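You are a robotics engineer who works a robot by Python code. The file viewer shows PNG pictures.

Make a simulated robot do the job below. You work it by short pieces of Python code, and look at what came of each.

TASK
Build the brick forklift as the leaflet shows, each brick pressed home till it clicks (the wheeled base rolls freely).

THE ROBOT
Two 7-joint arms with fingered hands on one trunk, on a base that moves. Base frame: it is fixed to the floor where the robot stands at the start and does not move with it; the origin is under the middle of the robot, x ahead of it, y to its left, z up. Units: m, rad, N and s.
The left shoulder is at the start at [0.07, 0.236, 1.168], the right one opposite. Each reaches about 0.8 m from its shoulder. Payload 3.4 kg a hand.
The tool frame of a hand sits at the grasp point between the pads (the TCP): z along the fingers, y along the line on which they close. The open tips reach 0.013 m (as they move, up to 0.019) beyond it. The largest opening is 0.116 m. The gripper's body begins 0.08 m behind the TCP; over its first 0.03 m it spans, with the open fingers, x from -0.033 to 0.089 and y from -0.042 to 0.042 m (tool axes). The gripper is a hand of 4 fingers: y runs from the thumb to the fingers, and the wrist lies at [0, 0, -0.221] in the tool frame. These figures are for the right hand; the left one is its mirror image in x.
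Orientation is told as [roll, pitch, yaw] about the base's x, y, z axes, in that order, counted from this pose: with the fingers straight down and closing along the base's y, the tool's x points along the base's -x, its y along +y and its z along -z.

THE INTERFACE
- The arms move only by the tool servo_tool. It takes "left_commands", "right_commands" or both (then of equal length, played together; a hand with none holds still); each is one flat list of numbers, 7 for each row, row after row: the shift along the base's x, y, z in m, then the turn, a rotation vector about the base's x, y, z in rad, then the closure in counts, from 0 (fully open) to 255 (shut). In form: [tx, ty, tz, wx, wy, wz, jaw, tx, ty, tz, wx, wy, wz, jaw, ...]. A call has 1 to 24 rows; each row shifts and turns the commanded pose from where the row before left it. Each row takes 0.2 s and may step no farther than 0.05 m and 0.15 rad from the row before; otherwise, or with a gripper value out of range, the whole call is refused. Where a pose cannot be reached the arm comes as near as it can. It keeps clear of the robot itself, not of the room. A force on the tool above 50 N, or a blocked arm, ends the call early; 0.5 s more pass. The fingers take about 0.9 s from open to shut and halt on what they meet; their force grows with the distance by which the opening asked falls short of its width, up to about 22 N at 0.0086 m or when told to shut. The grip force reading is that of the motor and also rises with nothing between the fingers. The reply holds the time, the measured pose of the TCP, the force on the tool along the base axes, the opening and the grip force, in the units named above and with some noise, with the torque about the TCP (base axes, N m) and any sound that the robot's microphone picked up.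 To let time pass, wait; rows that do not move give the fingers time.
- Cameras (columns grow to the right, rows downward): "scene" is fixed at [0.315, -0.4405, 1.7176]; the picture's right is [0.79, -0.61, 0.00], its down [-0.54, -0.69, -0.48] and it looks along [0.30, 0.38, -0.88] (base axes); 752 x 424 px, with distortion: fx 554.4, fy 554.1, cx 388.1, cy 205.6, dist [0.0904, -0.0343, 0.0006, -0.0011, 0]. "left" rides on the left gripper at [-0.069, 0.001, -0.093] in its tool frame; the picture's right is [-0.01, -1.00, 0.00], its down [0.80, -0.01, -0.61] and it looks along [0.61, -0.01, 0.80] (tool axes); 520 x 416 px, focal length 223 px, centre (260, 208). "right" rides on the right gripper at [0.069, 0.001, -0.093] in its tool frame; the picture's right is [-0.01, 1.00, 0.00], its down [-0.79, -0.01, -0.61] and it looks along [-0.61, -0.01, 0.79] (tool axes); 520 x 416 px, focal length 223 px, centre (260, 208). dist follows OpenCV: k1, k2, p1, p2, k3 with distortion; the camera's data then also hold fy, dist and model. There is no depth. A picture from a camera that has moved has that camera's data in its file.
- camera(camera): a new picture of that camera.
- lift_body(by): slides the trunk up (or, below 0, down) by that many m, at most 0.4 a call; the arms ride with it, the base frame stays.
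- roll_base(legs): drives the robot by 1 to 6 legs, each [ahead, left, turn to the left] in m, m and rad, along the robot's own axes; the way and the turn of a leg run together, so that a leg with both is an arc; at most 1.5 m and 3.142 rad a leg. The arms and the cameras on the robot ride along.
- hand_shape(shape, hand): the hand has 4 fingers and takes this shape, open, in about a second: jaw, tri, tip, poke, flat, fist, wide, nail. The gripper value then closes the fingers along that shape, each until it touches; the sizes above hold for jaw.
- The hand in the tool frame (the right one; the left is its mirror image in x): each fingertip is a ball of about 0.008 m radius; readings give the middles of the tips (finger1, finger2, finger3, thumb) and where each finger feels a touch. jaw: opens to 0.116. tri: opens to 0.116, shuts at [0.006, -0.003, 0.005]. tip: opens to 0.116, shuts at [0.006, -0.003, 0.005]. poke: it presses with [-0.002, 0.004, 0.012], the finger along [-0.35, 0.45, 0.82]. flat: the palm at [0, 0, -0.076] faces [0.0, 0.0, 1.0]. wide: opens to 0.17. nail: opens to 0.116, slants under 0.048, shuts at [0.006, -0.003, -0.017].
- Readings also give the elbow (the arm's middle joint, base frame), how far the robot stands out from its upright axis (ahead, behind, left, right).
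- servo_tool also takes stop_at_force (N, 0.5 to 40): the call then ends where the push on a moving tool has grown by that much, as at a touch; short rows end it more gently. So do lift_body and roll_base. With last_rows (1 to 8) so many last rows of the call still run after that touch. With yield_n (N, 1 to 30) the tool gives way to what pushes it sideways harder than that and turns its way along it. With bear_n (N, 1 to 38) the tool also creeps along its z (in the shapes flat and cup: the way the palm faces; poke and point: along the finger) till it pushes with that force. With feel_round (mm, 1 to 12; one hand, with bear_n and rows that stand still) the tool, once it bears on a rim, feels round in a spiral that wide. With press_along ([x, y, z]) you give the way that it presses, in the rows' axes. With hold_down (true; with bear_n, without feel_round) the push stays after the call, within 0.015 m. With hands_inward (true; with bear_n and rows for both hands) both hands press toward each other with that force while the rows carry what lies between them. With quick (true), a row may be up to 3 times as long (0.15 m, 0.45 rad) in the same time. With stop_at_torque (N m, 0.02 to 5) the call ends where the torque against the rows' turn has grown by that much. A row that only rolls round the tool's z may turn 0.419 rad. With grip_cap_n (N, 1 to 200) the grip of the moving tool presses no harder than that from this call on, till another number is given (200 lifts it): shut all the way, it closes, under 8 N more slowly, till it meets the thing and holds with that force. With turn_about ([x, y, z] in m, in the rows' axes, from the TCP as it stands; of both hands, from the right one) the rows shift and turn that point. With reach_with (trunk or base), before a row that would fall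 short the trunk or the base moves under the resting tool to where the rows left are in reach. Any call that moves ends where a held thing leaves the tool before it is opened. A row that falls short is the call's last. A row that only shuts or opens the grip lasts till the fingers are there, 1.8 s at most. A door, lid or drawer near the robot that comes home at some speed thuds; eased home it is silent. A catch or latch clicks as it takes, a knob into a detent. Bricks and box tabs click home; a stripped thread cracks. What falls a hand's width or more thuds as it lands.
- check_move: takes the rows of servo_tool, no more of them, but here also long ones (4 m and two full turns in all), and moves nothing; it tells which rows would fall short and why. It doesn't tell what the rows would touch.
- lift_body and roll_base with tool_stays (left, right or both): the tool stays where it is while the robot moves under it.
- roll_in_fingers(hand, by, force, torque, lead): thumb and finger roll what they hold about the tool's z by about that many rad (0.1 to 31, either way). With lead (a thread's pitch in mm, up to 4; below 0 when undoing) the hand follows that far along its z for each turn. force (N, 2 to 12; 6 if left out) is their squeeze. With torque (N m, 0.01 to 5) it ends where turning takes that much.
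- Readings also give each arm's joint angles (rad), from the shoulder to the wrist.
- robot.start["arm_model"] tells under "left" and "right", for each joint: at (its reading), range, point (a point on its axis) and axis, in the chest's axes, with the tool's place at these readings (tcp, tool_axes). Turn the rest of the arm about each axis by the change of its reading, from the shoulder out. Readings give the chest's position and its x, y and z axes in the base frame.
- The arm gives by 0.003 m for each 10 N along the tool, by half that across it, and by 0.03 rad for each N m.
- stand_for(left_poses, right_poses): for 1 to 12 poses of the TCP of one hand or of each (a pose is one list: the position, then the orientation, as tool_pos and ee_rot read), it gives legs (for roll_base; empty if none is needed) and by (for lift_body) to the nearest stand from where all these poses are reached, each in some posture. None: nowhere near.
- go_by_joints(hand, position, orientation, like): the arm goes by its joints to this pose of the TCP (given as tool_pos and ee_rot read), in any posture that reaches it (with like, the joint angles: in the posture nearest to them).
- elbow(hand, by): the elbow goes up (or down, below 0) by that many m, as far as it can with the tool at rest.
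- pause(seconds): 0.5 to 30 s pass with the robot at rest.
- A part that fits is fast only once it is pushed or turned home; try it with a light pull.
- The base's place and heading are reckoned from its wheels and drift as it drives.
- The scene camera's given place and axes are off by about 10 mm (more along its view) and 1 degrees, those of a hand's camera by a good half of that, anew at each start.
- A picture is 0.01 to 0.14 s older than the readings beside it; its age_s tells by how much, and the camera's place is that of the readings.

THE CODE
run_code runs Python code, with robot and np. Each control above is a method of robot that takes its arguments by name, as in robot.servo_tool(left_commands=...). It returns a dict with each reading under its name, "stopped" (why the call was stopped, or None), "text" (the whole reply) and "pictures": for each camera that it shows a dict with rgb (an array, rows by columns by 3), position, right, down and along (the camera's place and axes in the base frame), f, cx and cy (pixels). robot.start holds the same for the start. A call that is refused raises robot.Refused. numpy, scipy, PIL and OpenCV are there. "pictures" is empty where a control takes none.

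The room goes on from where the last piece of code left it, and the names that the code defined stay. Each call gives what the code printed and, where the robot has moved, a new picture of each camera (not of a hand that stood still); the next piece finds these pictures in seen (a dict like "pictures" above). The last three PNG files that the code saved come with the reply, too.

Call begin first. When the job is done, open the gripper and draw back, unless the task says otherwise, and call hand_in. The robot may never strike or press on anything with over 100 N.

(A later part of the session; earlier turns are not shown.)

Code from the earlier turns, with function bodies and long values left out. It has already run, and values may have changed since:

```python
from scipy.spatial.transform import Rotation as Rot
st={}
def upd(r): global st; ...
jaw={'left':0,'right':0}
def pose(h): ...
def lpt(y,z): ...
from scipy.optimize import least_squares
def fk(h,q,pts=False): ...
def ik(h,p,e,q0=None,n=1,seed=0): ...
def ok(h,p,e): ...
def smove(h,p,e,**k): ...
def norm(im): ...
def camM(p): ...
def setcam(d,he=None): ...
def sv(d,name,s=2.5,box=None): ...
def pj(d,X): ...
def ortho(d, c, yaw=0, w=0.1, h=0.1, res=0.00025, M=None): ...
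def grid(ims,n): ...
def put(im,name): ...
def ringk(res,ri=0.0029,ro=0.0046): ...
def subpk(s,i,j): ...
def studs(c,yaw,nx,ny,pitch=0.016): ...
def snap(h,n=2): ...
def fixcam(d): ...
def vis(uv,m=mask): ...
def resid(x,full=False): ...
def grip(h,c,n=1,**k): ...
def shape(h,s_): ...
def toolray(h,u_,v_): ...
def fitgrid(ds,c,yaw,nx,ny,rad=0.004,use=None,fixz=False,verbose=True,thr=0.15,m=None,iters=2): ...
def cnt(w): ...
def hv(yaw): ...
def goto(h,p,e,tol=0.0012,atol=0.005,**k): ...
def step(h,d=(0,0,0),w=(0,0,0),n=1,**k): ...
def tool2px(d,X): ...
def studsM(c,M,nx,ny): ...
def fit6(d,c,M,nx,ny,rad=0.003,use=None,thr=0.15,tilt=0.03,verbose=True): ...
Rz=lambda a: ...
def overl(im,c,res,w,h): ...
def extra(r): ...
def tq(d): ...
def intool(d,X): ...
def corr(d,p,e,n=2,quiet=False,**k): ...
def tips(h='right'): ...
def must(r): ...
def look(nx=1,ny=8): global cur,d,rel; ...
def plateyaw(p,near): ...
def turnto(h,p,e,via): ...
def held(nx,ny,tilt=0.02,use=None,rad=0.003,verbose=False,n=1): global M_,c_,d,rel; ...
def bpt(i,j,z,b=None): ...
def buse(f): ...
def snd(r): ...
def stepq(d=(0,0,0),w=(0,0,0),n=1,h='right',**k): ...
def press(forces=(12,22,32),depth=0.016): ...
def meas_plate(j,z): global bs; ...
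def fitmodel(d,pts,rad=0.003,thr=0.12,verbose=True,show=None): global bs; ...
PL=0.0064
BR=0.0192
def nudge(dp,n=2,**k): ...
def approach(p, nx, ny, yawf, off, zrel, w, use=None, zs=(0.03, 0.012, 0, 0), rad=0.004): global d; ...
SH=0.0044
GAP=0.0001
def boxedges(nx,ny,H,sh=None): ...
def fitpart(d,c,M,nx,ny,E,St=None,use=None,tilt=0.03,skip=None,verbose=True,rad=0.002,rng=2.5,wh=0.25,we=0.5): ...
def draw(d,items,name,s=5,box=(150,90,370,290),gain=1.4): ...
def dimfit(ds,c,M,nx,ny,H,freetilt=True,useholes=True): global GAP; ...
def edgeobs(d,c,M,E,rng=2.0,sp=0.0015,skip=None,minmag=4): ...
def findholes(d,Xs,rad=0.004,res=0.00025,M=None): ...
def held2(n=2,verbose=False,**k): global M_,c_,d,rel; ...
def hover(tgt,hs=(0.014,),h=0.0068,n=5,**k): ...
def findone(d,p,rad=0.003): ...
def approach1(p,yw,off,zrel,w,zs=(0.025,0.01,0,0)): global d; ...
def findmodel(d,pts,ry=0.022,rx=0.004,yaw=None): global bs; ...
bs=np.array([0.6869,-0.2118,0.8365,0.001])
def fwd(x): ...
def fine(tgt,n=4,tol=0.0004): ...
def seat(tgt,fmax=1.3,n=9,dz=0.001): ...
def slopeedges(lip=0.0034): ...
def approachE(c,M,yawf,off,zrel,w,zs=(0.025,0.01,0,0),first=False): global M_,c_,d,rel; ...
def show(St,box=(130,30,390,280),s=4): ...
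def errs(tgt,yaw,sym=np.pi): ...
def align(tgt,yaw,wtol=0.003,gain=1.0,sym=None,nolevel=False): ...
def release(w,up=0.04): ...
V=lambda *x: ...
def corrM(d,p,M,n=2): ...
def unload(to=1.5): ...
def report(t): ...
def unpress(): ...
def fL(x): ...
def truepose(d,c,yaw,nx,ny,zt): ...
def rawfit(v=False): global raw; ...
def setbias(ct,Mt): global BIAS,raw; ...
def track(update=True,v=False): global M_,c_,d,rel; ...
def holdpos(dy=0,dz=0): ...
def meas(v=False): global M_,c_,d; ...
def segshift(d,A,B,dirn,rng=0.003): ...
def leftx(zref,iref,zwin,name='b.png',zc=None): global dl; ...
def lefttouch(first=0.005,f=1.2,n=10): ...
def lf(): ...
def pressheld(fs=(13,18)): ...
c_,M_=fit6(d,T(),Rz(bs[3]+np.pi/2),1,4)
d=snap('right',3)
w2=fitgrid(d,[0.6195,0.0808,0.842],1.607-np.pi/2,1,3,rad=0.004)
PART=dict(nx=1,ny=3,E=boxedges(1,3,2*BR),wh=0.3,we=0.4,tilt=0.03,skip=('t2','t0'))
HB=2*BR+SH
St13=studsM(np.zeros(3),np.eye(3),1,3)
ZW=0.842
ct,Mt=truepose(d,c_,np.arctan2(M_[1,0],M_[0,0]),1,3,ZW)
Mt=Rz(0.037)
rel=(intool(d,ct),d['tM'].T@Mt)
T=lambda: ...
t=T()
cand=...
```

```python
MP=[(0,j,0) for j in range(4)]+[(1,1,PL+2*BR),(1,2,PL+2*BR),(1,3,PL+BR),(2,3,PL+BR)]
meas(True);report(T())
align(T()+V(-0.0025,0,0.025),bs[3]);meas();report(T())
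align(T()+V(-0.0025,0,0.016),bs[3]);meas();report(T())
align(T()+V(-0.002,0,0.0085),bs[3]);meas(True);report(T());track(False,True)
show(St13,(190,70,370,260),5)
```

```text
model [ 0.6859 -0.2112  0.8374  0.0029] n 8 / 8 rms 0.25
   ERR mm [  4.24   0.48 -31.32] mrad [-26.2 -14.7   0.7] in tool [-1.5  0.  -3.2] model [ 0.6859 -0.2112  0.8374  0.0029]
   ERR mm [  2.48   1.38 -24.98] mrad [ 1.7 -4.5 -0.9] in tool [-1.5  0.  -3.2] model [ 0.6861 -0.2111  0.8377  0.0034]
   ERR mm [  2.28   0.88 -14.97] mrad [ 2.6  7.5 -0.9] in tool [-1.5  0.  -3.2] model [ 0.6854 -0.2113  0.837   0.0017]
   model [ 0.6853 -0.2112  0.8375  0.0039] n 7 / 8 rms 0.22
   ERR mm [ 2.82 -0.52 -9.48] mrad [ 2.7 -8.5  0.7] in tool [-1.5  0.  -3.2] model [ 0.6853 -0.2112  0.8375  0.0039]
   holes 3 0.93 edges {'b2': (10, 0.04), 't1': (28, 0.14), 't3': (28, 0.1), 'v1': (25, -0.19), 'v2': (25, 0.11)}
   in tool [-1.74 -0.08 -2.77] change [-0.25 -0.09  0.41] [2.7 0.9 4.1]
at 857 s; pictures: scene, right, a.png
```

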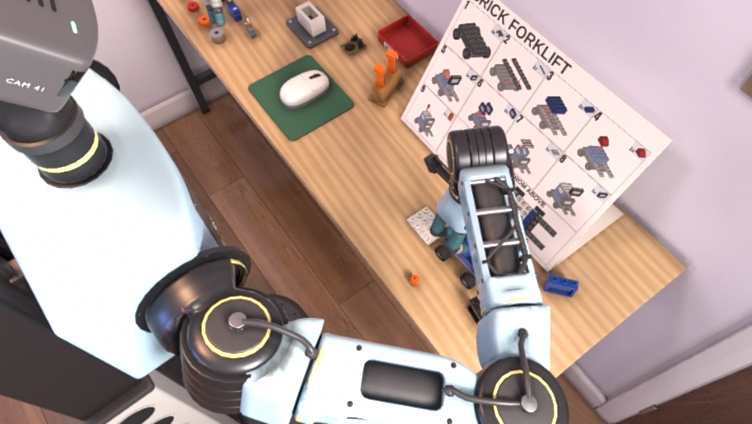

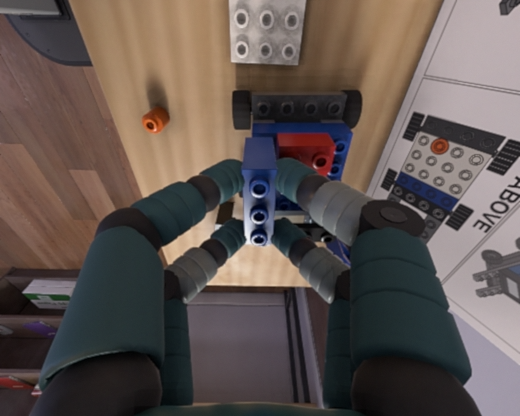

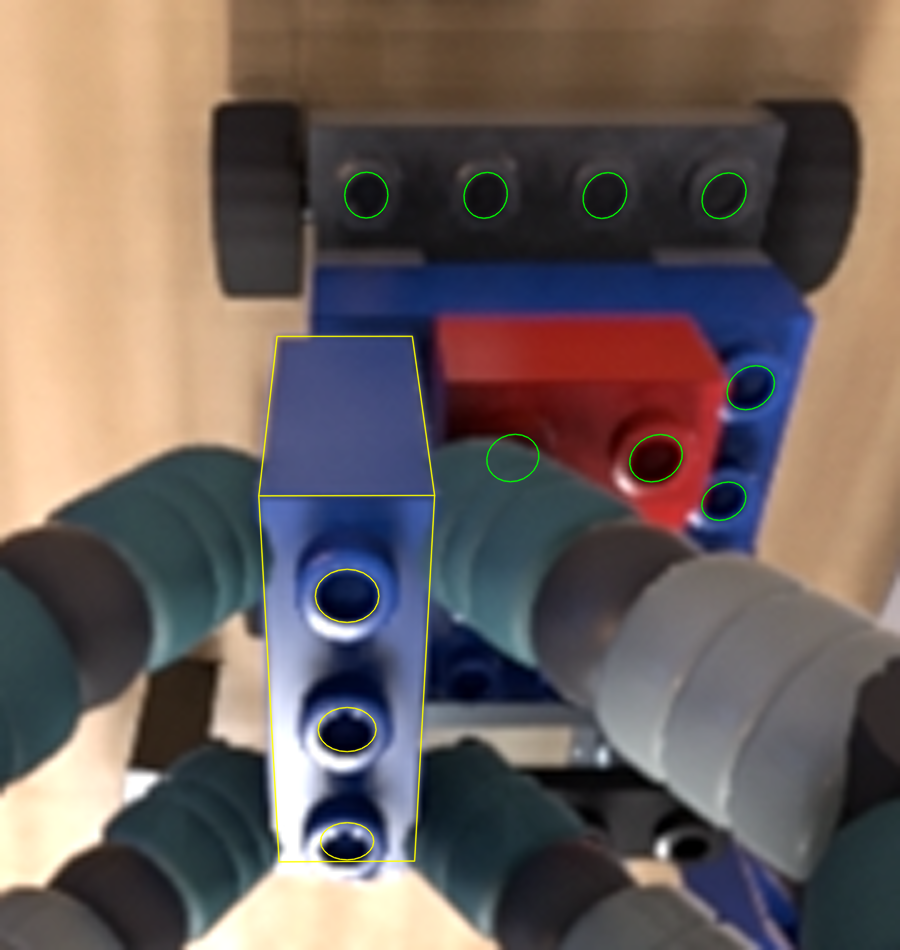

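```python
rel=(V(-0.0016,-0.00005,-0.0037),rel[1])
meas();report(T())
align(T()+V(-0.0012,0,0.0075),bs[3],wtol=0.004);meas();report(T())
fine(lambda:T()+V(-0.0001,0,0.0065))
show(St13,(190,70,370,260),5)
```

```text
ERR mm [ 2.88 -0.42 -9.98] mrad [ 2.7 -8.5  0.9] in tool [-1.6 -0.  -3.7] model [ 0.6853 -0.2112  0.8375  0.0041]
   ERR mm [ 1.22  0.34 -7.8 ] mrad [1.7 4.5 1.4] in tool [-1.6 -0.  -3.7] model [ 0.6853 -0.2114  0.8373  0.0039]
F [ 0.01 -0.14 -0.13] M [0.04, 0.01, 0.02] [] []
   ERR mm [-0.11  0.06 -6.57] mrad [1.7 4.4 0.3] in tool [-1.6 -0.  -3.7] model [ 0.6864 -0.2111  0.8374  0.0028]
at 860 s; pictures: scene, right, a.png
```

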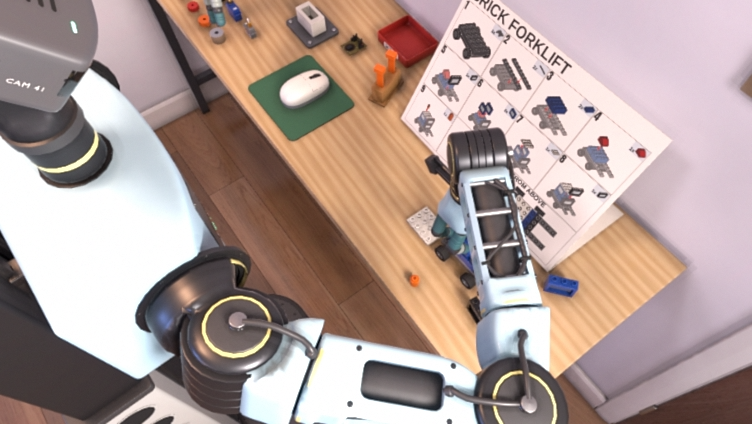

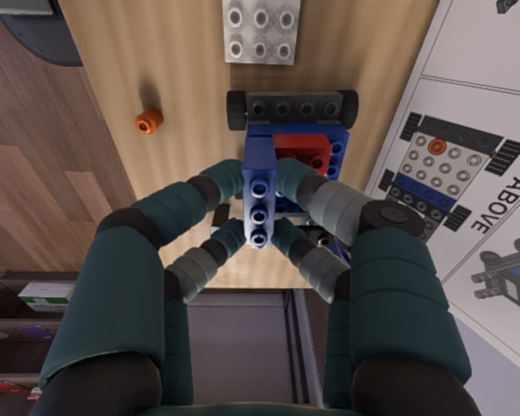

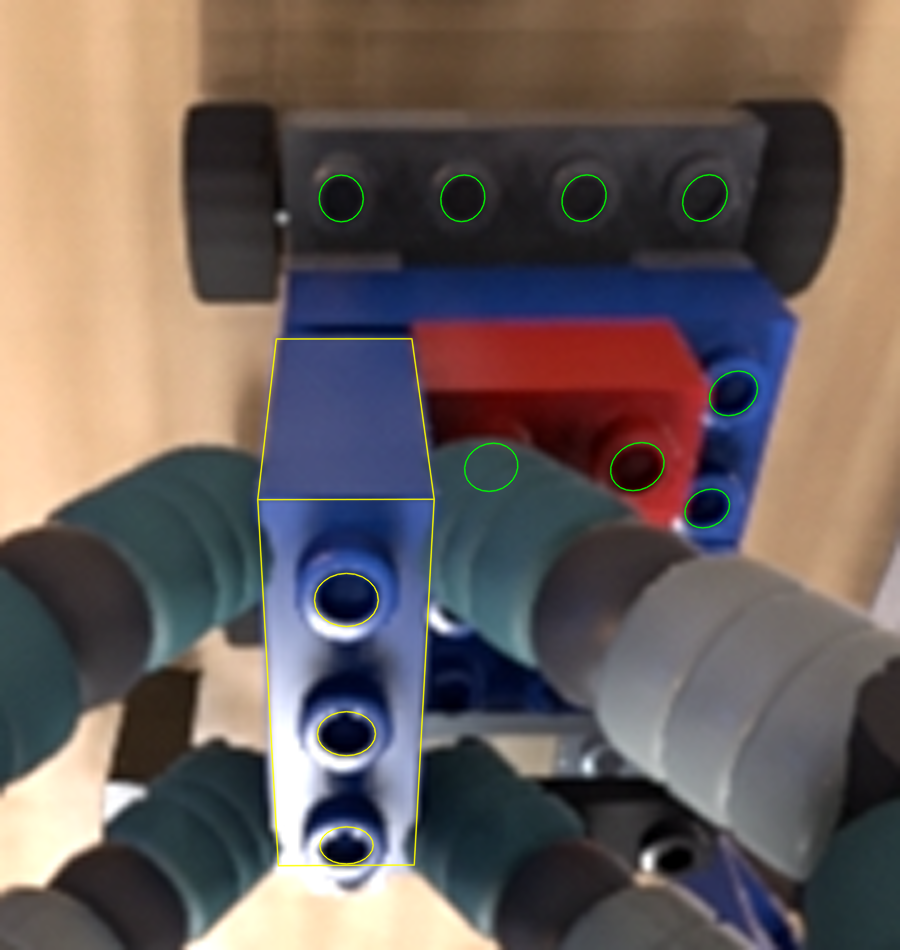

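```python
seat(T,fmax=1.5,n=7)
show(St13,(190,70,370,260),5)
```

```text
F [0.12 0.03 0.1 ] M [0.01, -0.02, 0.01] [] []
   ERR mm [-0.26  0.11 -5.72] mrad [ 1.7  4.4 -0.9] in tool [-1.6 -0.  -3.7] model [ 0.6853 -0.2106  0.8369  0.0017]
F [ 0.09 -0.22 -0.15] M [0.02, 0.0, 0.01] [] []
   ERR mm [ 0.18 -0.5  -4.33] mrad [1.7 4.5 1. ] in tool [-1.6 -0.  -3.7] model [ 0.6849 -0.2113  0.8374  0.0035]
F [ 0.18 -0.17 -0.47] M [-0.06, 0.0, 0.04] [] []
   ERR mm [ 0.07  0.51 -3.87] mrad [1.7 4.4 0.3] in tool [-1.6 -0.  -3.7] model [ 0.6862 -0.2104  0.838   0.0028]
F [ 0.02  0.21 -0.1 ] M [0.02, 0.0, -0.01] [] []
   ERR mm [ 0.1   0.26 -2.77] mrad [1.7 4.5 2.2] in tool [-1.6 -0.  -3.7] model [ 0.6859 -0.2111  0.838   0.0047]
F [ 0.01 -0.04 -0.26] M [-0.01, -0.03, 0.01] [] []
   ERR mm [ 0.18  0.1  -1.8 ] mrad [1.7 4.5 0.9] in tool [-1.6 -0.  -3.7] model [ 0.6857 -0.2111  0.8383  0.0035]
F [ 0.32 -0.03 -0.18] M [0.03, 0.0, 0.02] [] []
   ERR mm [-0.35  0.29 -1.25] mrad [1.7 4.5 2.9] in tool [-1.6 -0.  -3.7] model [ 0.6859 -0.2117  0.8371  0.0055]
F [0.58 0.34 0.37] M [0.02, 0.02, 0.01] [] []
   ERR mm [-0.42  0.16 -0.62] mrad [1.7 4.5 2.2] in tool [-1.6 -0.  -3.7] model [ 0.6865 -0.2113  0.8369  0.0048]
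at 868 s; pictures: scene, right, a.png
```

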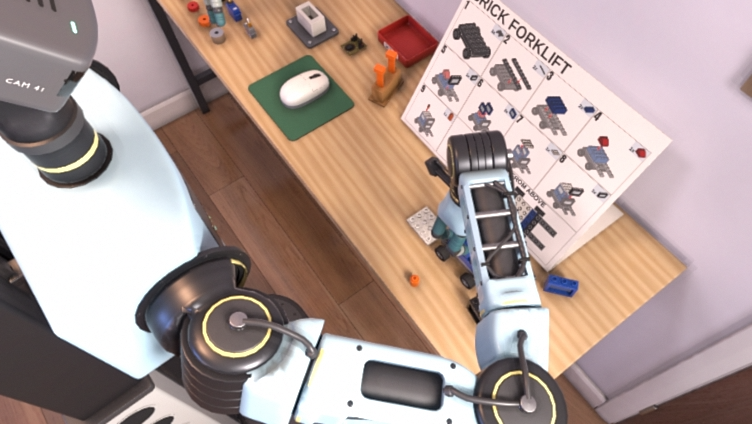

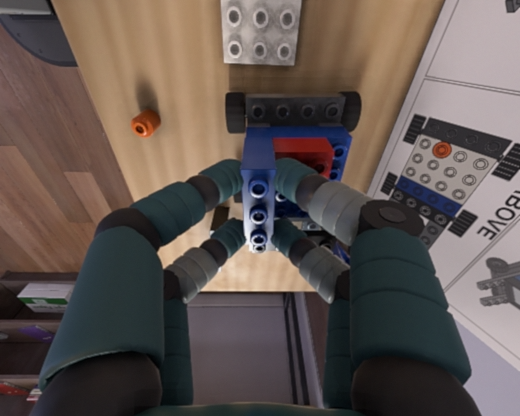

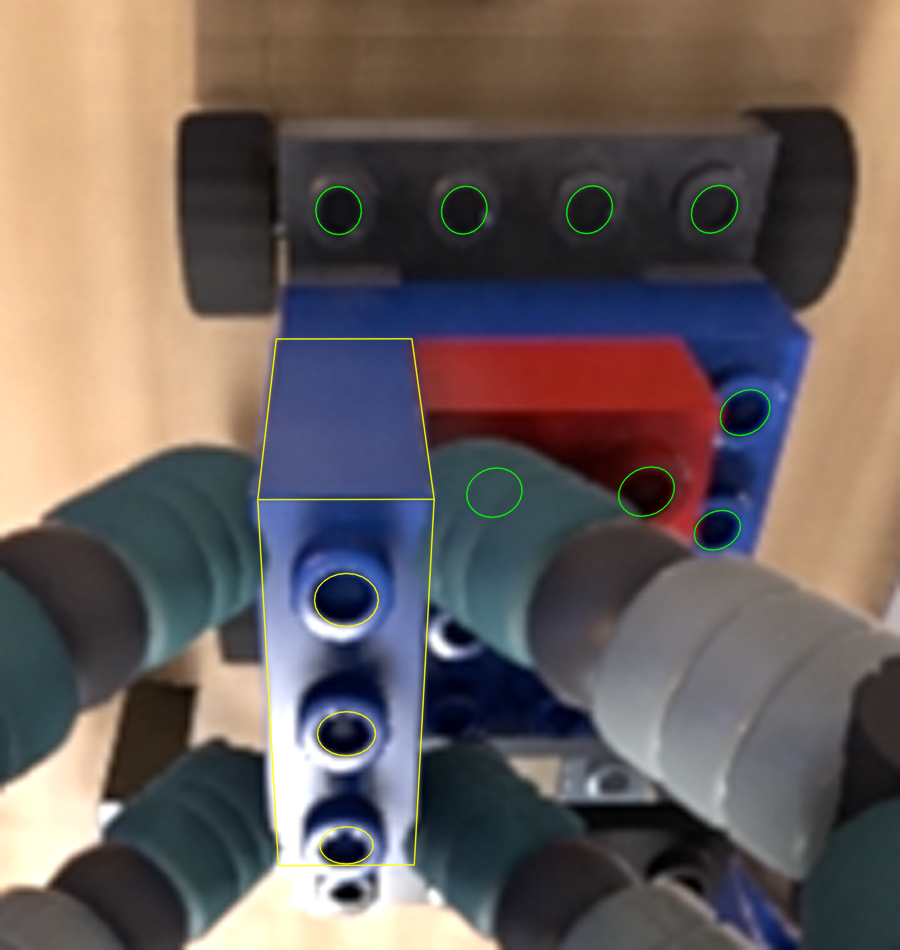

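```python
ck=pressheld((8,13,18));print('click',ck)
show(St13,(190,70,370,260),5)
```

```text
right p=[ 0.6618 -0.2017  0.899 ] e=[ 0.02  -0.022 -1.567] F=[-0.5, 0.6, 8.4] M=[0.11, 0.0, 0.0] w=0.0142 g=22.2 ['right_mean force: [-0.05, 0.1, 6.89]']
   ERR mm [-0.47  0.65  0.22] mrad [-3.3  5.4  1.9] in tool [-1.6 -0.  -3.7] model [ 0.6856 -0.21    0.8378  0.0035]
   in tool [-1.79 -0.53 -3.09] change [-0.19 -0.48  0.61] [-9.4 41.  -7.8]
   left [-0.1, -0.2, 0.1]
right p=[ 0.6629 -0.2018  0.8969] e=[ 0.02  -0.022 -1.567] F=[0.1, -0.3, 11.8] M=[0.06, 0.01, -0.02] w=0.0145 g=22.0 ['right_mean force: [-0.26, 0.02, 12.04]']
   ERR mm [-0.52  0.66  0.57] mrad [-3.4  5.4  3.4] in tool [-1.6 -0.  -3.7] model [ 0.6858 -0.2094  0.8376  0.005 ]
   in tool [-1.79 -0.63 -3.24] change [-0.19 -0.58  0.46] [-12.4  49.6  -7.3]
   left [0.3, -0.4, -0.6]
right p=[ 0.662  -0.2015  0.8972] e=[ 0.022 -0.027 -1.567] F=[0.0, -1.0, 17.5] M=[0.01, -0.01, -0.03] w=0.0146 g=21.6 ['right_mean force: [0.37, -0.04, 16.35]']
   ERR mm [-0.42  0.84  0.96] mrad [1.6 7.4 3. ] in tool [-1.6 -0.  -3.7] model [ 0.6857 -0.2097  0.8379  0.0047]
   in tool [-1.54 -0.67 -4.31] change [ 0.06 -0.62 -0.61] [-11.8  37.2  -6.8]
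   left [-0.4, 0.1, -0.4]
click False
at 874 s; pictures: scene, a.png
```

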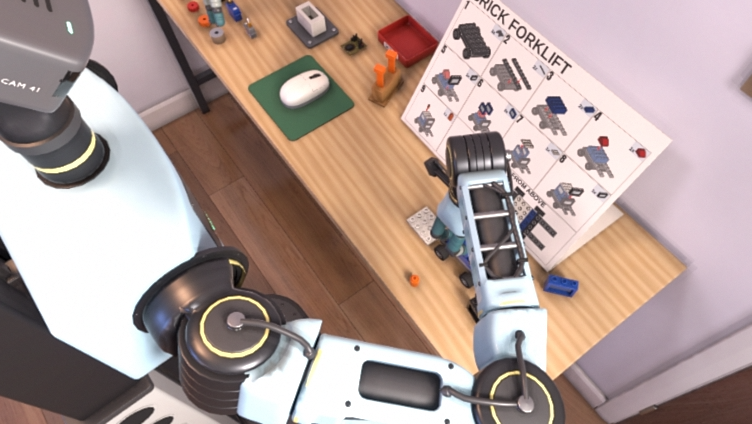

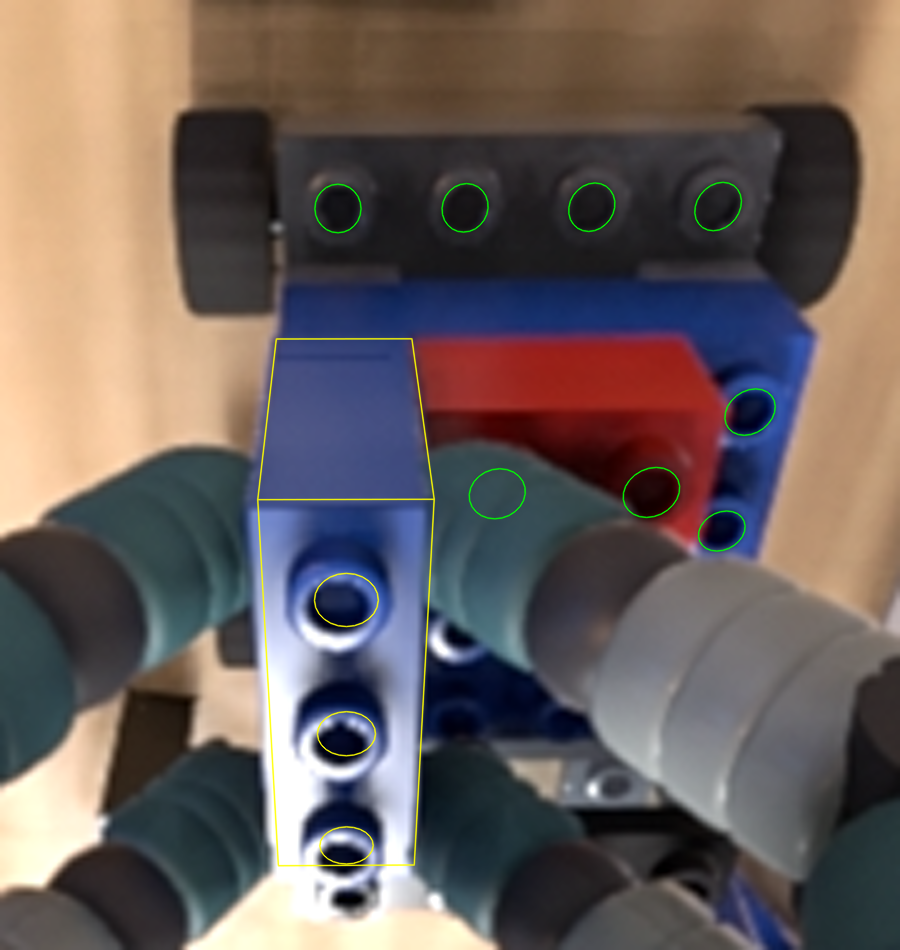

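```python
ck=pressheld((23,));print('click',ck);print(tips())
show(St13,(190,70,370,260),5)
```

```text
right p=[ 0.6645 -0.2017  0.8834] e=[ 0.019 -0.03  -1.565] F=[-0.4, 0.0, 5.9] M=[-0.01, -0.03, 0.02] w=0.0107 g=22.4 ['right_mean force: [-0.19, 0.16, 12.37]']
   ERR mm [-0.28  2.57 13.35] mrad [4.7 4.5 0.7] in tool [-1.6 -0.  -3.7] model [ 0.6872 -0.2084  0.8365  0.0043]
   in tool [-3.92 -1.25 -0.97] change [-2.32 -1.2   2.73] [ -0.7  96.7 -26.5]
   left [0.5, 0.6, 0.4]
click False
tips y [ 1.7  3.4 -6.1 -6.8] z [-0.2  1.   0.3  1.2]
at 876 s; pictures: scene, right, a.png
```

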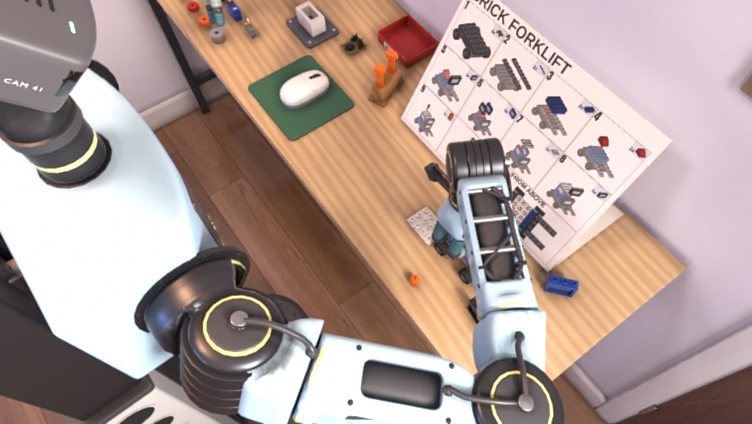

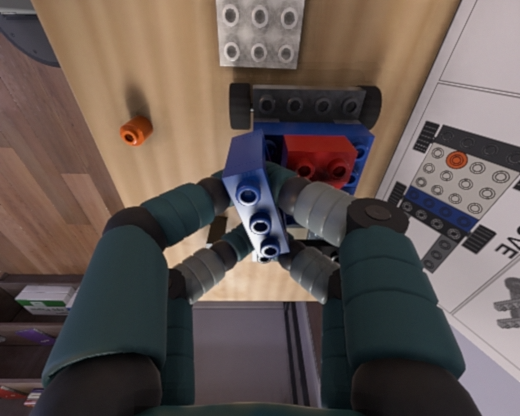

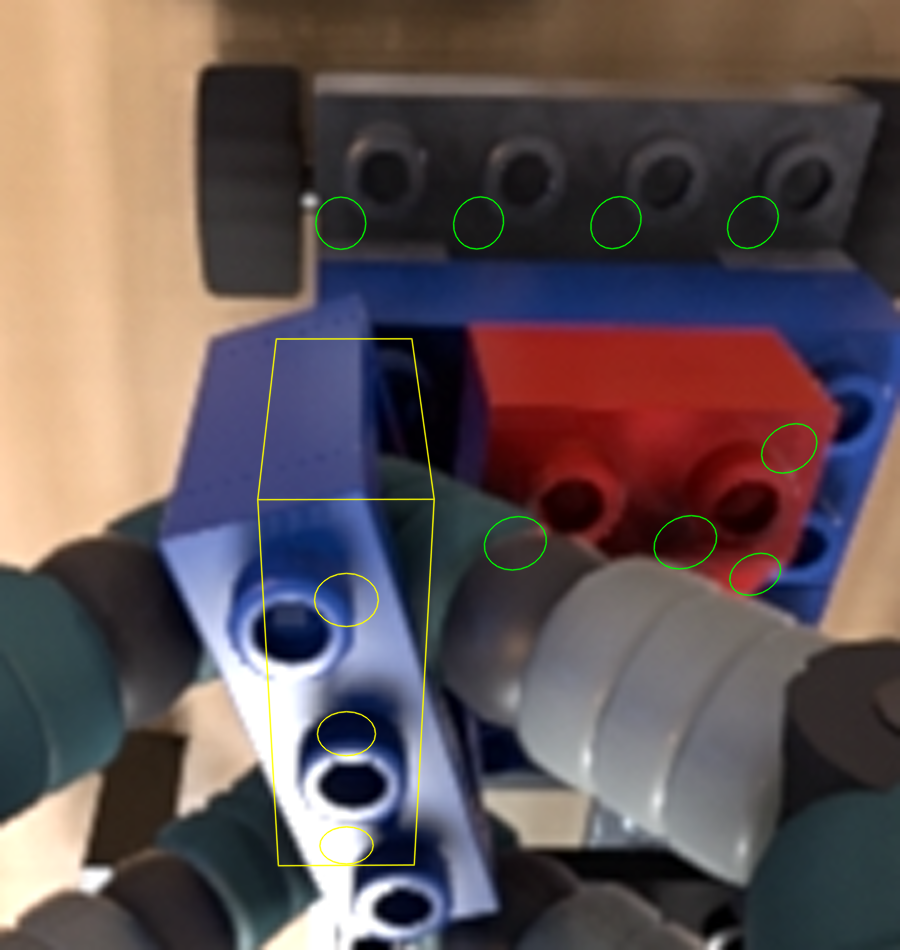

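```python
d=snap('right',3)
A=lambda x,y:(190+(x+.5)/5-.5,70+(y+.5)/5-.5)
a_=0.008-GAP;b_=0.024-GAP
P3=np.array([[0,0.016,0],[0,0,0],[0,-0.016,0],[-a_,b_,-SH],[a_,b_,-SH],[-a_,b_,-HB],[a_,b_,-HB],[a_,-b_,-SH]])
P2=np.array([A(292,630),A(353,787),A(402,907),A(162,543),A(378,482),A(210,338),A(360,294),A(497,910)])
def pnp(d,P3,P2,c0,M0):
    s=least_squares(lambda y:(pj(d,y[:3]+P3@(M0@Rot.from_rotvec(y[3:]).as_matrix()).T)-P2).ravel(),np.r_[c0,0,0,0],x_scale=0.001)
    print('pnp rms',s.fun.std());return s.x[:3],M0@Rot.from_rotvec(s.x[3:]).as_matrix()
c_,M_=pnp(d,P3,P2,T(),np.eye(3))
print(c_,Rot.from_matrix(M_).as_euler('xyz'),'in tool',intool(d,c_))
MP=[(0,j,0) for j in range(4)]+[(1,1,PL+2*BR),(1,2,PL+2*BR)]
findmodel(d,MP,ry=0.01,rx=0.008);print(T(),'bottom',c_-M_[:,2]*HB,T()-V(0,0,HB))
r=upd(robot.pause(seconds=0.5));print(r['text'])
show(St13,(170,70,390,290),4)
```

```text
pnp rms 0.5449098714107317
[ 0.6638 -0.1931  0.905 ] [ 0.0015 -0.0014  0.275 ] in tool [ 0.0077  0.0008 -0.0218]
   shift [5.2 4.4] score 0.4 next 0.12509446
   model [ 0.6909 -0.2035  0.8386 -0.0175] n 6 / 6 rms 0.18
[ 0.667  -0.195   0.9026] bottom [ 0.6638 -0.193   0.8622] [ 0.667  -0.195   0.8598]
t: 876.4
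left_tool_pos: [0.6226, 0.3322, 1.0303]
left_ee_rot: [-0.002, 0.516, 1.562]
left_wrist_force: [0.7, -0.8, -0.5]
left_mean force: [-0.25, 0.34, -0.17]
left_moment: [0.01, -0.01, 0.01]
left_gripper_width: 0.1157
left_finger_force: 0.1
left_shape: jaw
left_fingertips: [[-0.0191, 0.0665, 0.0037], [0.0195, 0.0667, 0.0054], [0.0187, -0.0662, 0.0041], [-0.0187, -0.0664, 0.0054]]
left_joint angles: [1.094, 1.553, -0.93, 1.876, -1.044, 1.553, 0.353]
left_elbow: [0.3273, 0.5083, 1.1718]
right_tool_pos: [0.6644, -0.2017, 0.8834]
right_ee_rot: [0.021, -0.029, -1.565]
right_wrist_force: [0.4, 0.6, 5.7]
right_mean force: [-0.4, 0.12, 5.96]
right_moment: [0.04, -0.04, 0.01]
right_gripper_width: 0.0105
right_finger_force: 21.7
right_shape: jaw
right_fingertips: [[0.0189, 0.0014, 0.0013], [-0.0192, 0.0034, 0.001], [-0.0195, -0.0061, 0.0003], [0.0188, -0.0068, 0.0012]]
right_touch: [[0.0181, -0.0008, 0.0], [-0.0118, 0.015, -0.0137], -, [0.0188, -0.0034, 0.0012]]
right_joint angles: [1.22, 0.925, -1.375, 1.955, 1.311, -1.578, 1.004]
right_elbow: [0.4701, -0.4374, 1.1118]
trunk travel left (down, up): [-0.68, 0.26]
robot x, y, heading: [0.2278, -0.0023, 0.002]
stands out: [0.489, 0.263, 0.569, 0.504]
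chest position: [0.2259, -0.0, 1.1703]
chest axes: [[1.0, -0.0007, -0.0016], [0.0007, 1.0, -0.001], [0.0016, 0.001, 1.0]]
at 876 s; pictures: scene, a.png
```

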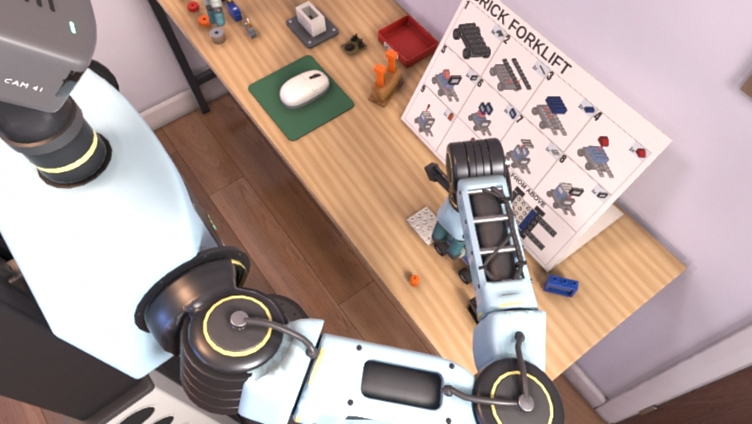

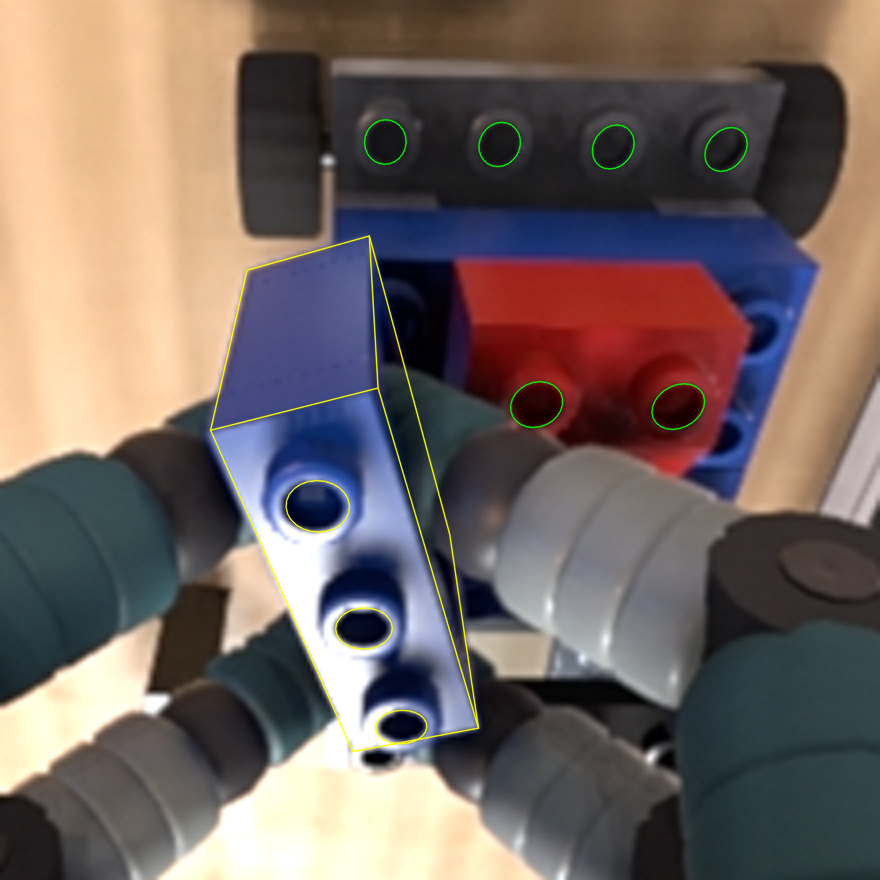

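```python
rel=(intool(d,c_),d['tM'].T@M_)
PART['tilt']=0.1
def heldw():
    global d,c_,M_,rel
    d=snap('right',2);c_,M_=fitpart(d,tq(d)+d['tM']@rel[0],d['tM']@rel[1],verbose=True,rad=0.004,rng=3.5,**PART);rel=(intool(d,c_),d['tM'].T@M_)
    print('   held',c_,Rot.from_matrix(M_).as_euler('xyz'),'in tool',(rel[0]*1000).round(1),tips())
F=nudge([0,0,0.0015],3);heldw()
F=nudge([0,0,0.0015],3);heldw()
F=nudge([0,0,0.003],3);heldw()
show(St13,(170,70,390,290),4)
```

```text
F [-0.62  0.15  4.15] M [0.05, 0.02, -0.03] [] []
   holes 3 1.17 edges {'b1': (4, 0.04), 'b2': (10, -0.01), 't1': (31, 0.02), 't3': (31, -0.02), 'v0': (15, 0.24), 'v1': (22, -0.03), 'v2': (24, 0.01)}
   held [ 0.6634 -0.1947  0.9024] [ 0.0201 -0.0154  0.2842] in tool [  6.3   0.4 -19. ] tips y [ 1.4  3.4 -6.1 -6.8] z [1.3 1.  0.3 1.2]
F [0.25 0.26 1.91] M [0.02, 0.04, 0.05] [] []
   holes 3 1.46 edges {'b1': (4, 0.49), 'b2': (10, -0.09), 't1': (31, -0.02), 't3': (31, -0.11), 'v0': (17, 0.14), 'v1': (25, 0.06), 'v2': (24, -0.1)}
   held [ 0.6618 -0.1956  0.9012] [ 0.0175 -0.024   0.2878] in tool [  6.1   0.3 -17.9] tips y [ 3.1  5.  -6.1 -7. ] z [1.  1.3 0.3 0.9]
F [-0.12 -0.01  0.7 ] M [-0.04, 0.01, -0.01] [] []
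   holes 3 0.86 edges {'b1': (6, 0.07), 'b2': (10, 0.03), 't1': (31, 0.01), 't3': (31, -0.02), 'v0': (16, 0.25), 'v1': (25, -0.2), 'v2': (23, 0.05)}
   held [ 0.6622 -0.1952  0.9044] [ 0.0157 -0.0391  0.2741] in tool [  6.5   0.2 -18.1] tips y [ 3.1  4.5 -6.7 -7.3] z [1.  1.5 2.8 0.9]
at 881 s; pictures: scene, right, a.png
```

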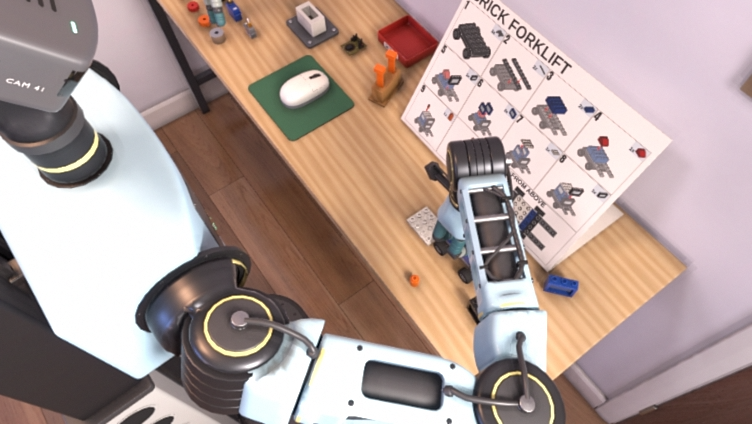

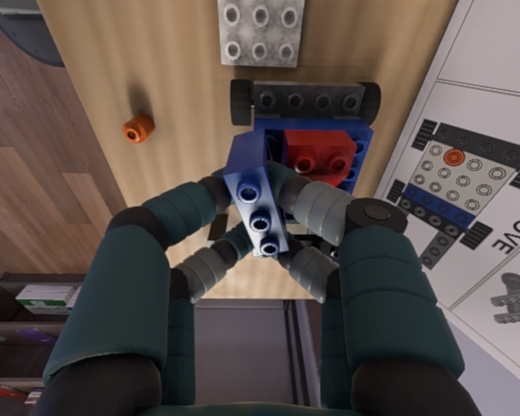

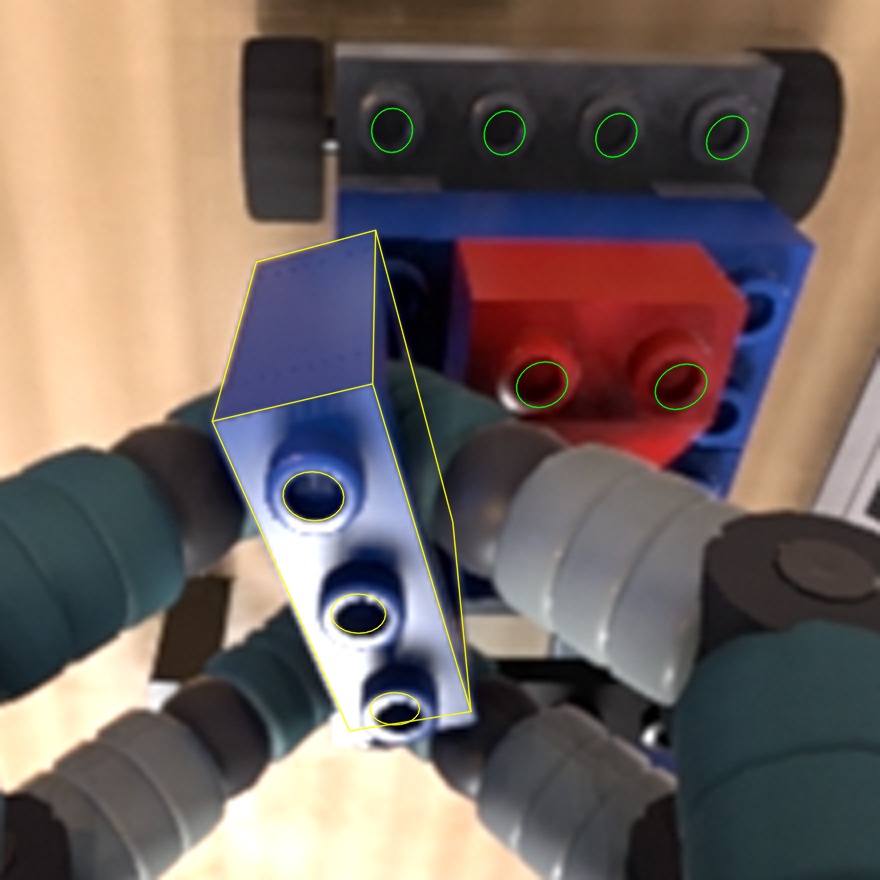

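```python
F=nudge([0,0,0.006],4);heldw()
F=nudge([0,0,0.03],8);heldw()
p0,_=pose('right')
must(stepq([0,0.20,0],n=12));heldw()
must(stepq([-0.01,0,-0.07],n=10));heldw()
show(St13,(170,70,390,290),4)
```

```text
F [-0.19  0.02  0.06] M [0.0, -0.01, 0.03] [] []
   holes 3 0.99 edges {'b1': (6, -0.14), 'b2': (10, -0.05), 't1': (31, 0.0), 't3': (31, -0.01), 'v0': (15, -0.14), 'v1': (25, 0.11), 'v2': (24, -0.06)}
   held [ 0.6625 -0.1947  0.9113] [ 0.0138 -0.0339  0.2754] in tool [  6.5   0.2 -18. ] tips y [ 3.1  4.5 -7.3 -7.3] z [1.  1.5 1.5 0.9]
F [-0.2  -0.09 -0.19] M [0.01, 0.01, -0.01] [] []
   holes 3 1.02 edges {'b1': (13, 0.62), 'b2': (8, -0.02), 't1': (31, 0.03), 't3': (31, -0.0), 'v0': (19, 0.13), 'v1': (20, -0.13), 'v2': (24, 0.03)}
   held [ 0.6638 -0.1953  0.9402] [ 0.0083 -0.0323  0.2571] in tool [  6.6   0.4 -17.6] tips y [ 3.4  4.5 -7.3 -5.8] z [1.8 1.5 1.5 1.7]
right p=[ 0.6627 -0.0008  0.9216] e=[ 0.019 -0.03  -1.567] F=[0.5, -0.5, -0.2] M=[0.03, 0.04, -0.01] w=0.0067 g=15.7 []
   holes 3 0.86 edges {'b1': (12, 0.18), 'b2': (10, -0.01), 't1': (31, 0.05), 't3': (31, 0.12), 'v0': (20, 0.0), 'v1': (22, -0.08), 'v2': (24, 0.0)}
   held [0.6626 0.0065 0.9392] [ 0.0059 -0.0357  0.2538] in tool [  6.8   0.5 -17.8] tips y [ 3.4  4.5 -7.3 -5.8] z [1.8 1.5 1.5 1.7]
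right p=[ 0.6525 -0.0028  0.8522] e=[ 0.019 -0.03  -1.565] F=[-0.2, 0.0, 0.4] M=[0.01, 0.04, 0.0] w=0.006 g=15.4 []
   holes 3 0.76 edges {'b1': (12, 0.57), 'b2': (10, -0.0), 't1': (31, 0.11), 't3': (30, 0.16), 'v0': (18, -0.19), 'v1': (25, -0.16), 'v2': (25, 0.07)}
   held [0.6524 0.005  0.8698] [ 0.0072 -0.0358  0.264 ] in tool [  6.8   0.5 -18. ] tips y [ 3.4  4.5 -6.3 -6.4] z [1.8 1.5 1.9 1.9]
at 890 s; pictures: scene, right, a.png
```

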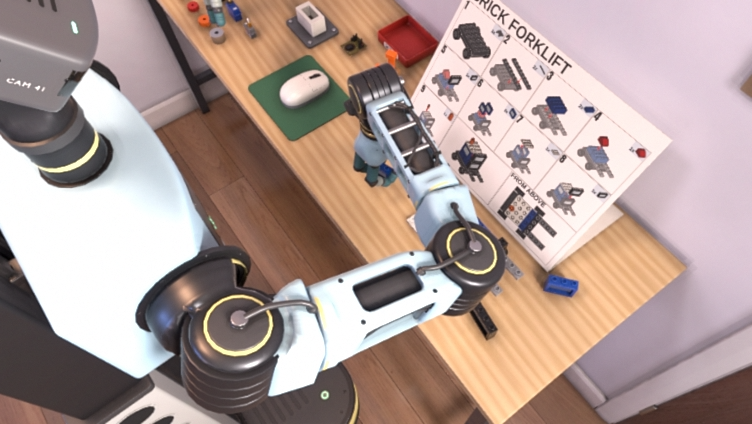

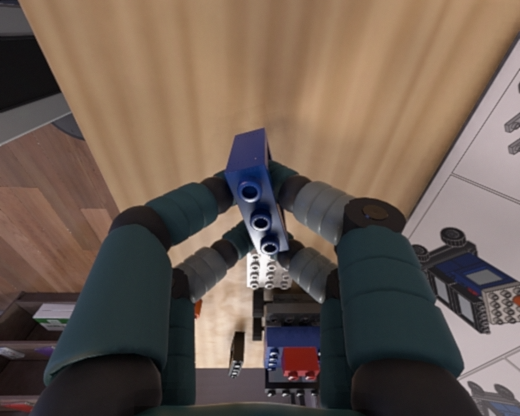

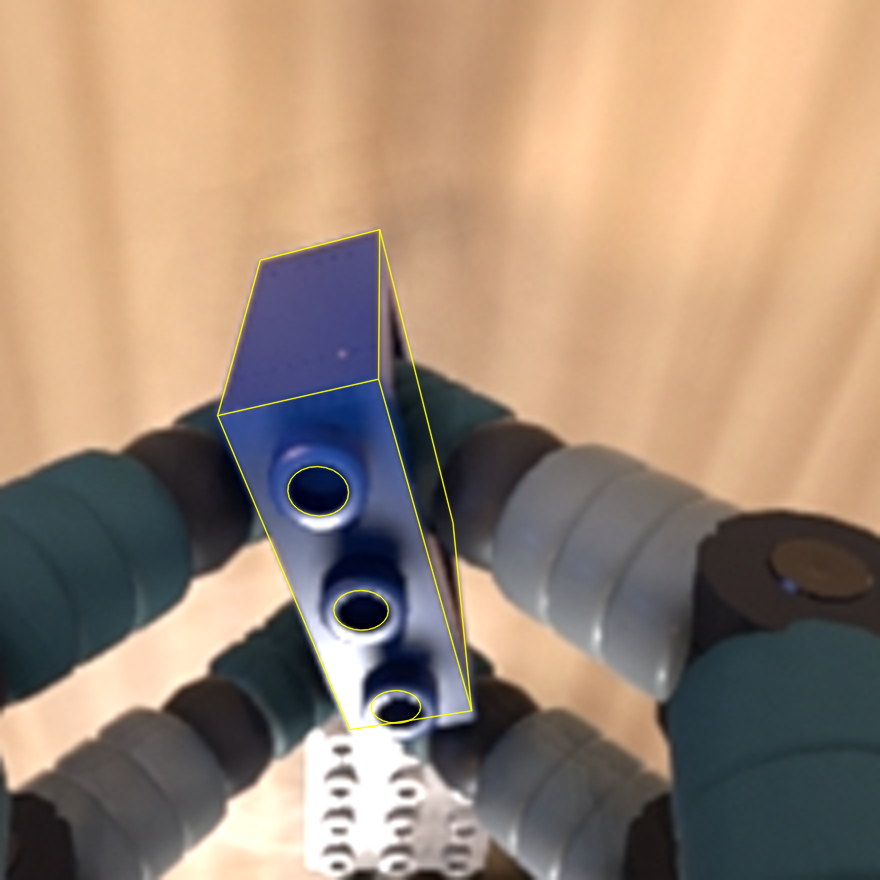

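```python
yw=np.arctan2(M_[1,0],M_[0,0])
align(V(0.652,0.005,0.842+0.008),yw,wtol=0.003,gain=0.8);heldw()
for k in range(12):
    F=nudge([0,0,-0.002 if k<2 else -0.001])
    if F[2]>0.9: break
heldw()
show(St13,(170,70,390,290),4)
```

```text
holes 3 0.8 edges {'b1': (10, 1.14), 'b2': (10, -0.01), 't1': (31, 0.07), 't3': (30, 0.12), 'v0': (20, -0.08), 'v1': (11, -0.14), 'v2': (25, 0.03)}
   held [0.6518 0.0067 0.8512] [-0.0009 -0.0068  0.2623] in tool [  6.8   0.5 -17.8] tips y [ 3.4  4.5 -6.3 -6.4] z [1.8 1.5 1.9 1.9]
F [ 0.16  0.33 -0.06] M [0.0, -0.01, 0.0] [] []
F [-0.13 -0.26  0.26] M [0.0, -0.03, 0.03] [] []
F [ 0.22  0.26 -0.25] M [-0.03, 0.02, -0.01] [] []
F [-0.22  0.05 -0.11] M [0.04, 0.01, 0.02] [] []
F [-0.17  0.27 -0.31] M [0.01, -0.03, -0.05] [] []
F [0.02 0.3  0.21] M [-0.02, -0.01, -0.02] [] []
F [ 0.27 -0.14 -0.29] M [0.01, 0.01, 0.05] [] []
F [ 0.01 -0.23  0.56] M [0.02, 0.01, 0.0] [] []
F [ 0.96 -0.2   2.68] M [0.1, 0.01, -0.02] [] []
   holes 3 1.22 edges {'b1': (6, 1.11), 'b2': (10, -0.07), 't1': (31, 0.03), 't3': (31, 0.02), 'v0': (18, -0.05), 'v1': (1, -0.12), 'v2': (25, -0.04)}
   held [0.6511 0.005  0.84  ] [ 0.0178 -0.0106  0.255 ] in tool [  6.4   0.3 -17.7] tips y [ 3.4  4.5 -5.9 -6.4] z [1.8 1.5 2.1 1.9]
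at 903 s; pictures: scene, right, a.png
```

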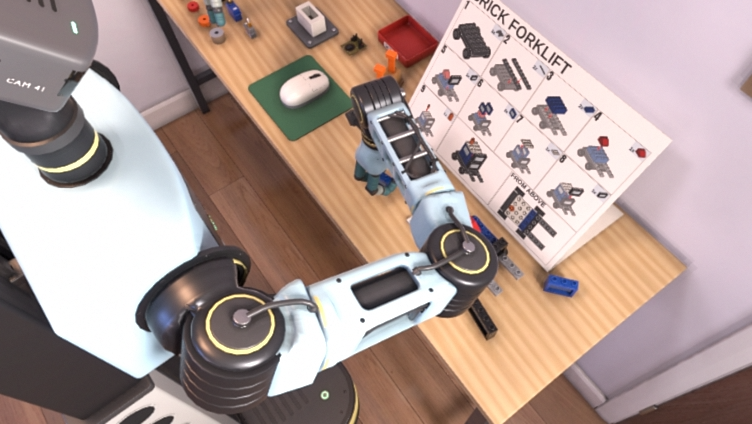

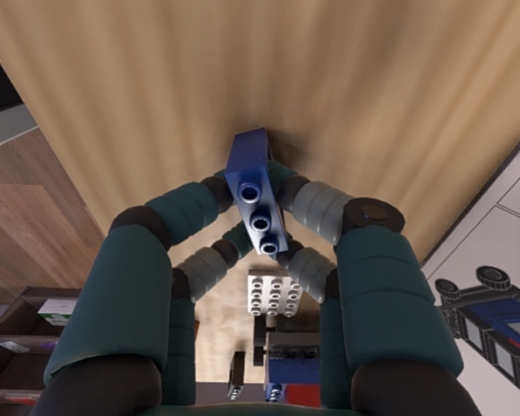

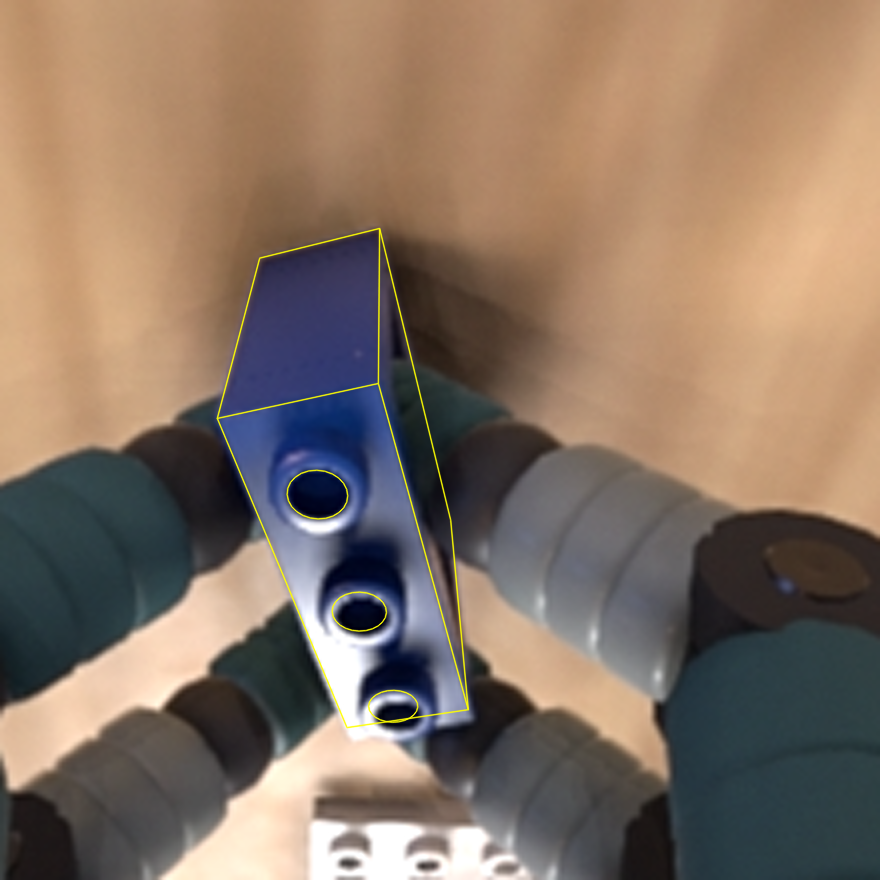

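```python
nudge([0,0,0.0004])
stepq(n=4,grip_cap_n=2);heldw()
for w in (0.008,0.014,0.02,0.028,0.04):
    grip('right',cnt(w),2);print(w,st['right_gripper_width'],st['right_wrist_force'])
heldw()
show(St13,(170,70,390,290),4)
```

```text
F [-0.26  0.09  1.93] M [0.1, -0.01, 0.02] [] []
right p=[ 0.652  -0.0025  0.8233] e=[-0.008 -0.045 -1.564] F=[0.4, 0.3, 0.7] M=[-0.03, 0.0, -0.01] w=0.0057 g=3.0 ['right_mean force: [-0.05, -0.32, 1.91]']
   holes 3 0.9 edges {'b1': (2, -0.1), 'b2': (10, 0.03), 't1': (31, 0.14), 't3': (31, 0.07), 'v0': (20, -0.06), 'v1': (11, -0.38), 'v2': (24, 0.06)}
   held [0.652  0.006  0.8409] [ 0.024  -0.0133  0.2691] in tool [  7.2   0.1 -18.4] tips y [ 4.5  6.2 -7.7 -9.9] z [3.2 3.1 3.7 3.2]
0.008 0.0081 [-0.3, 0.0, 0.4]
0.014 0.0138 [-0.4, 0.6, 0.0]
0.02 0.0199 [-0.3, 0.1, 0.1]
0.028 0.0281 [-0.1, 0.2, 0.3]
0.04 0.0394 [-0.1, -0.1, 0.4]
   holes 3 1.12 edges {'b1': (11, -0.08), 'b2': (10, 0.02), 't1': (31, 0.21), 't3': (31, 0.13), 'v0': (25, 0.01), 'v1': (4, -0.7), 'v2': (25, 0.05)}
   held [0.652  0.0061 0.841 ] [ 0.0344 -0.0203  0.2842] in tool [  7.2   0.2 -18.5] tips y [ 27.9  27.9 -28.1 -28.2] z [4.2 5.3 4.8 5.1]
at 910 s; pictures: scene, right, a.png
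```

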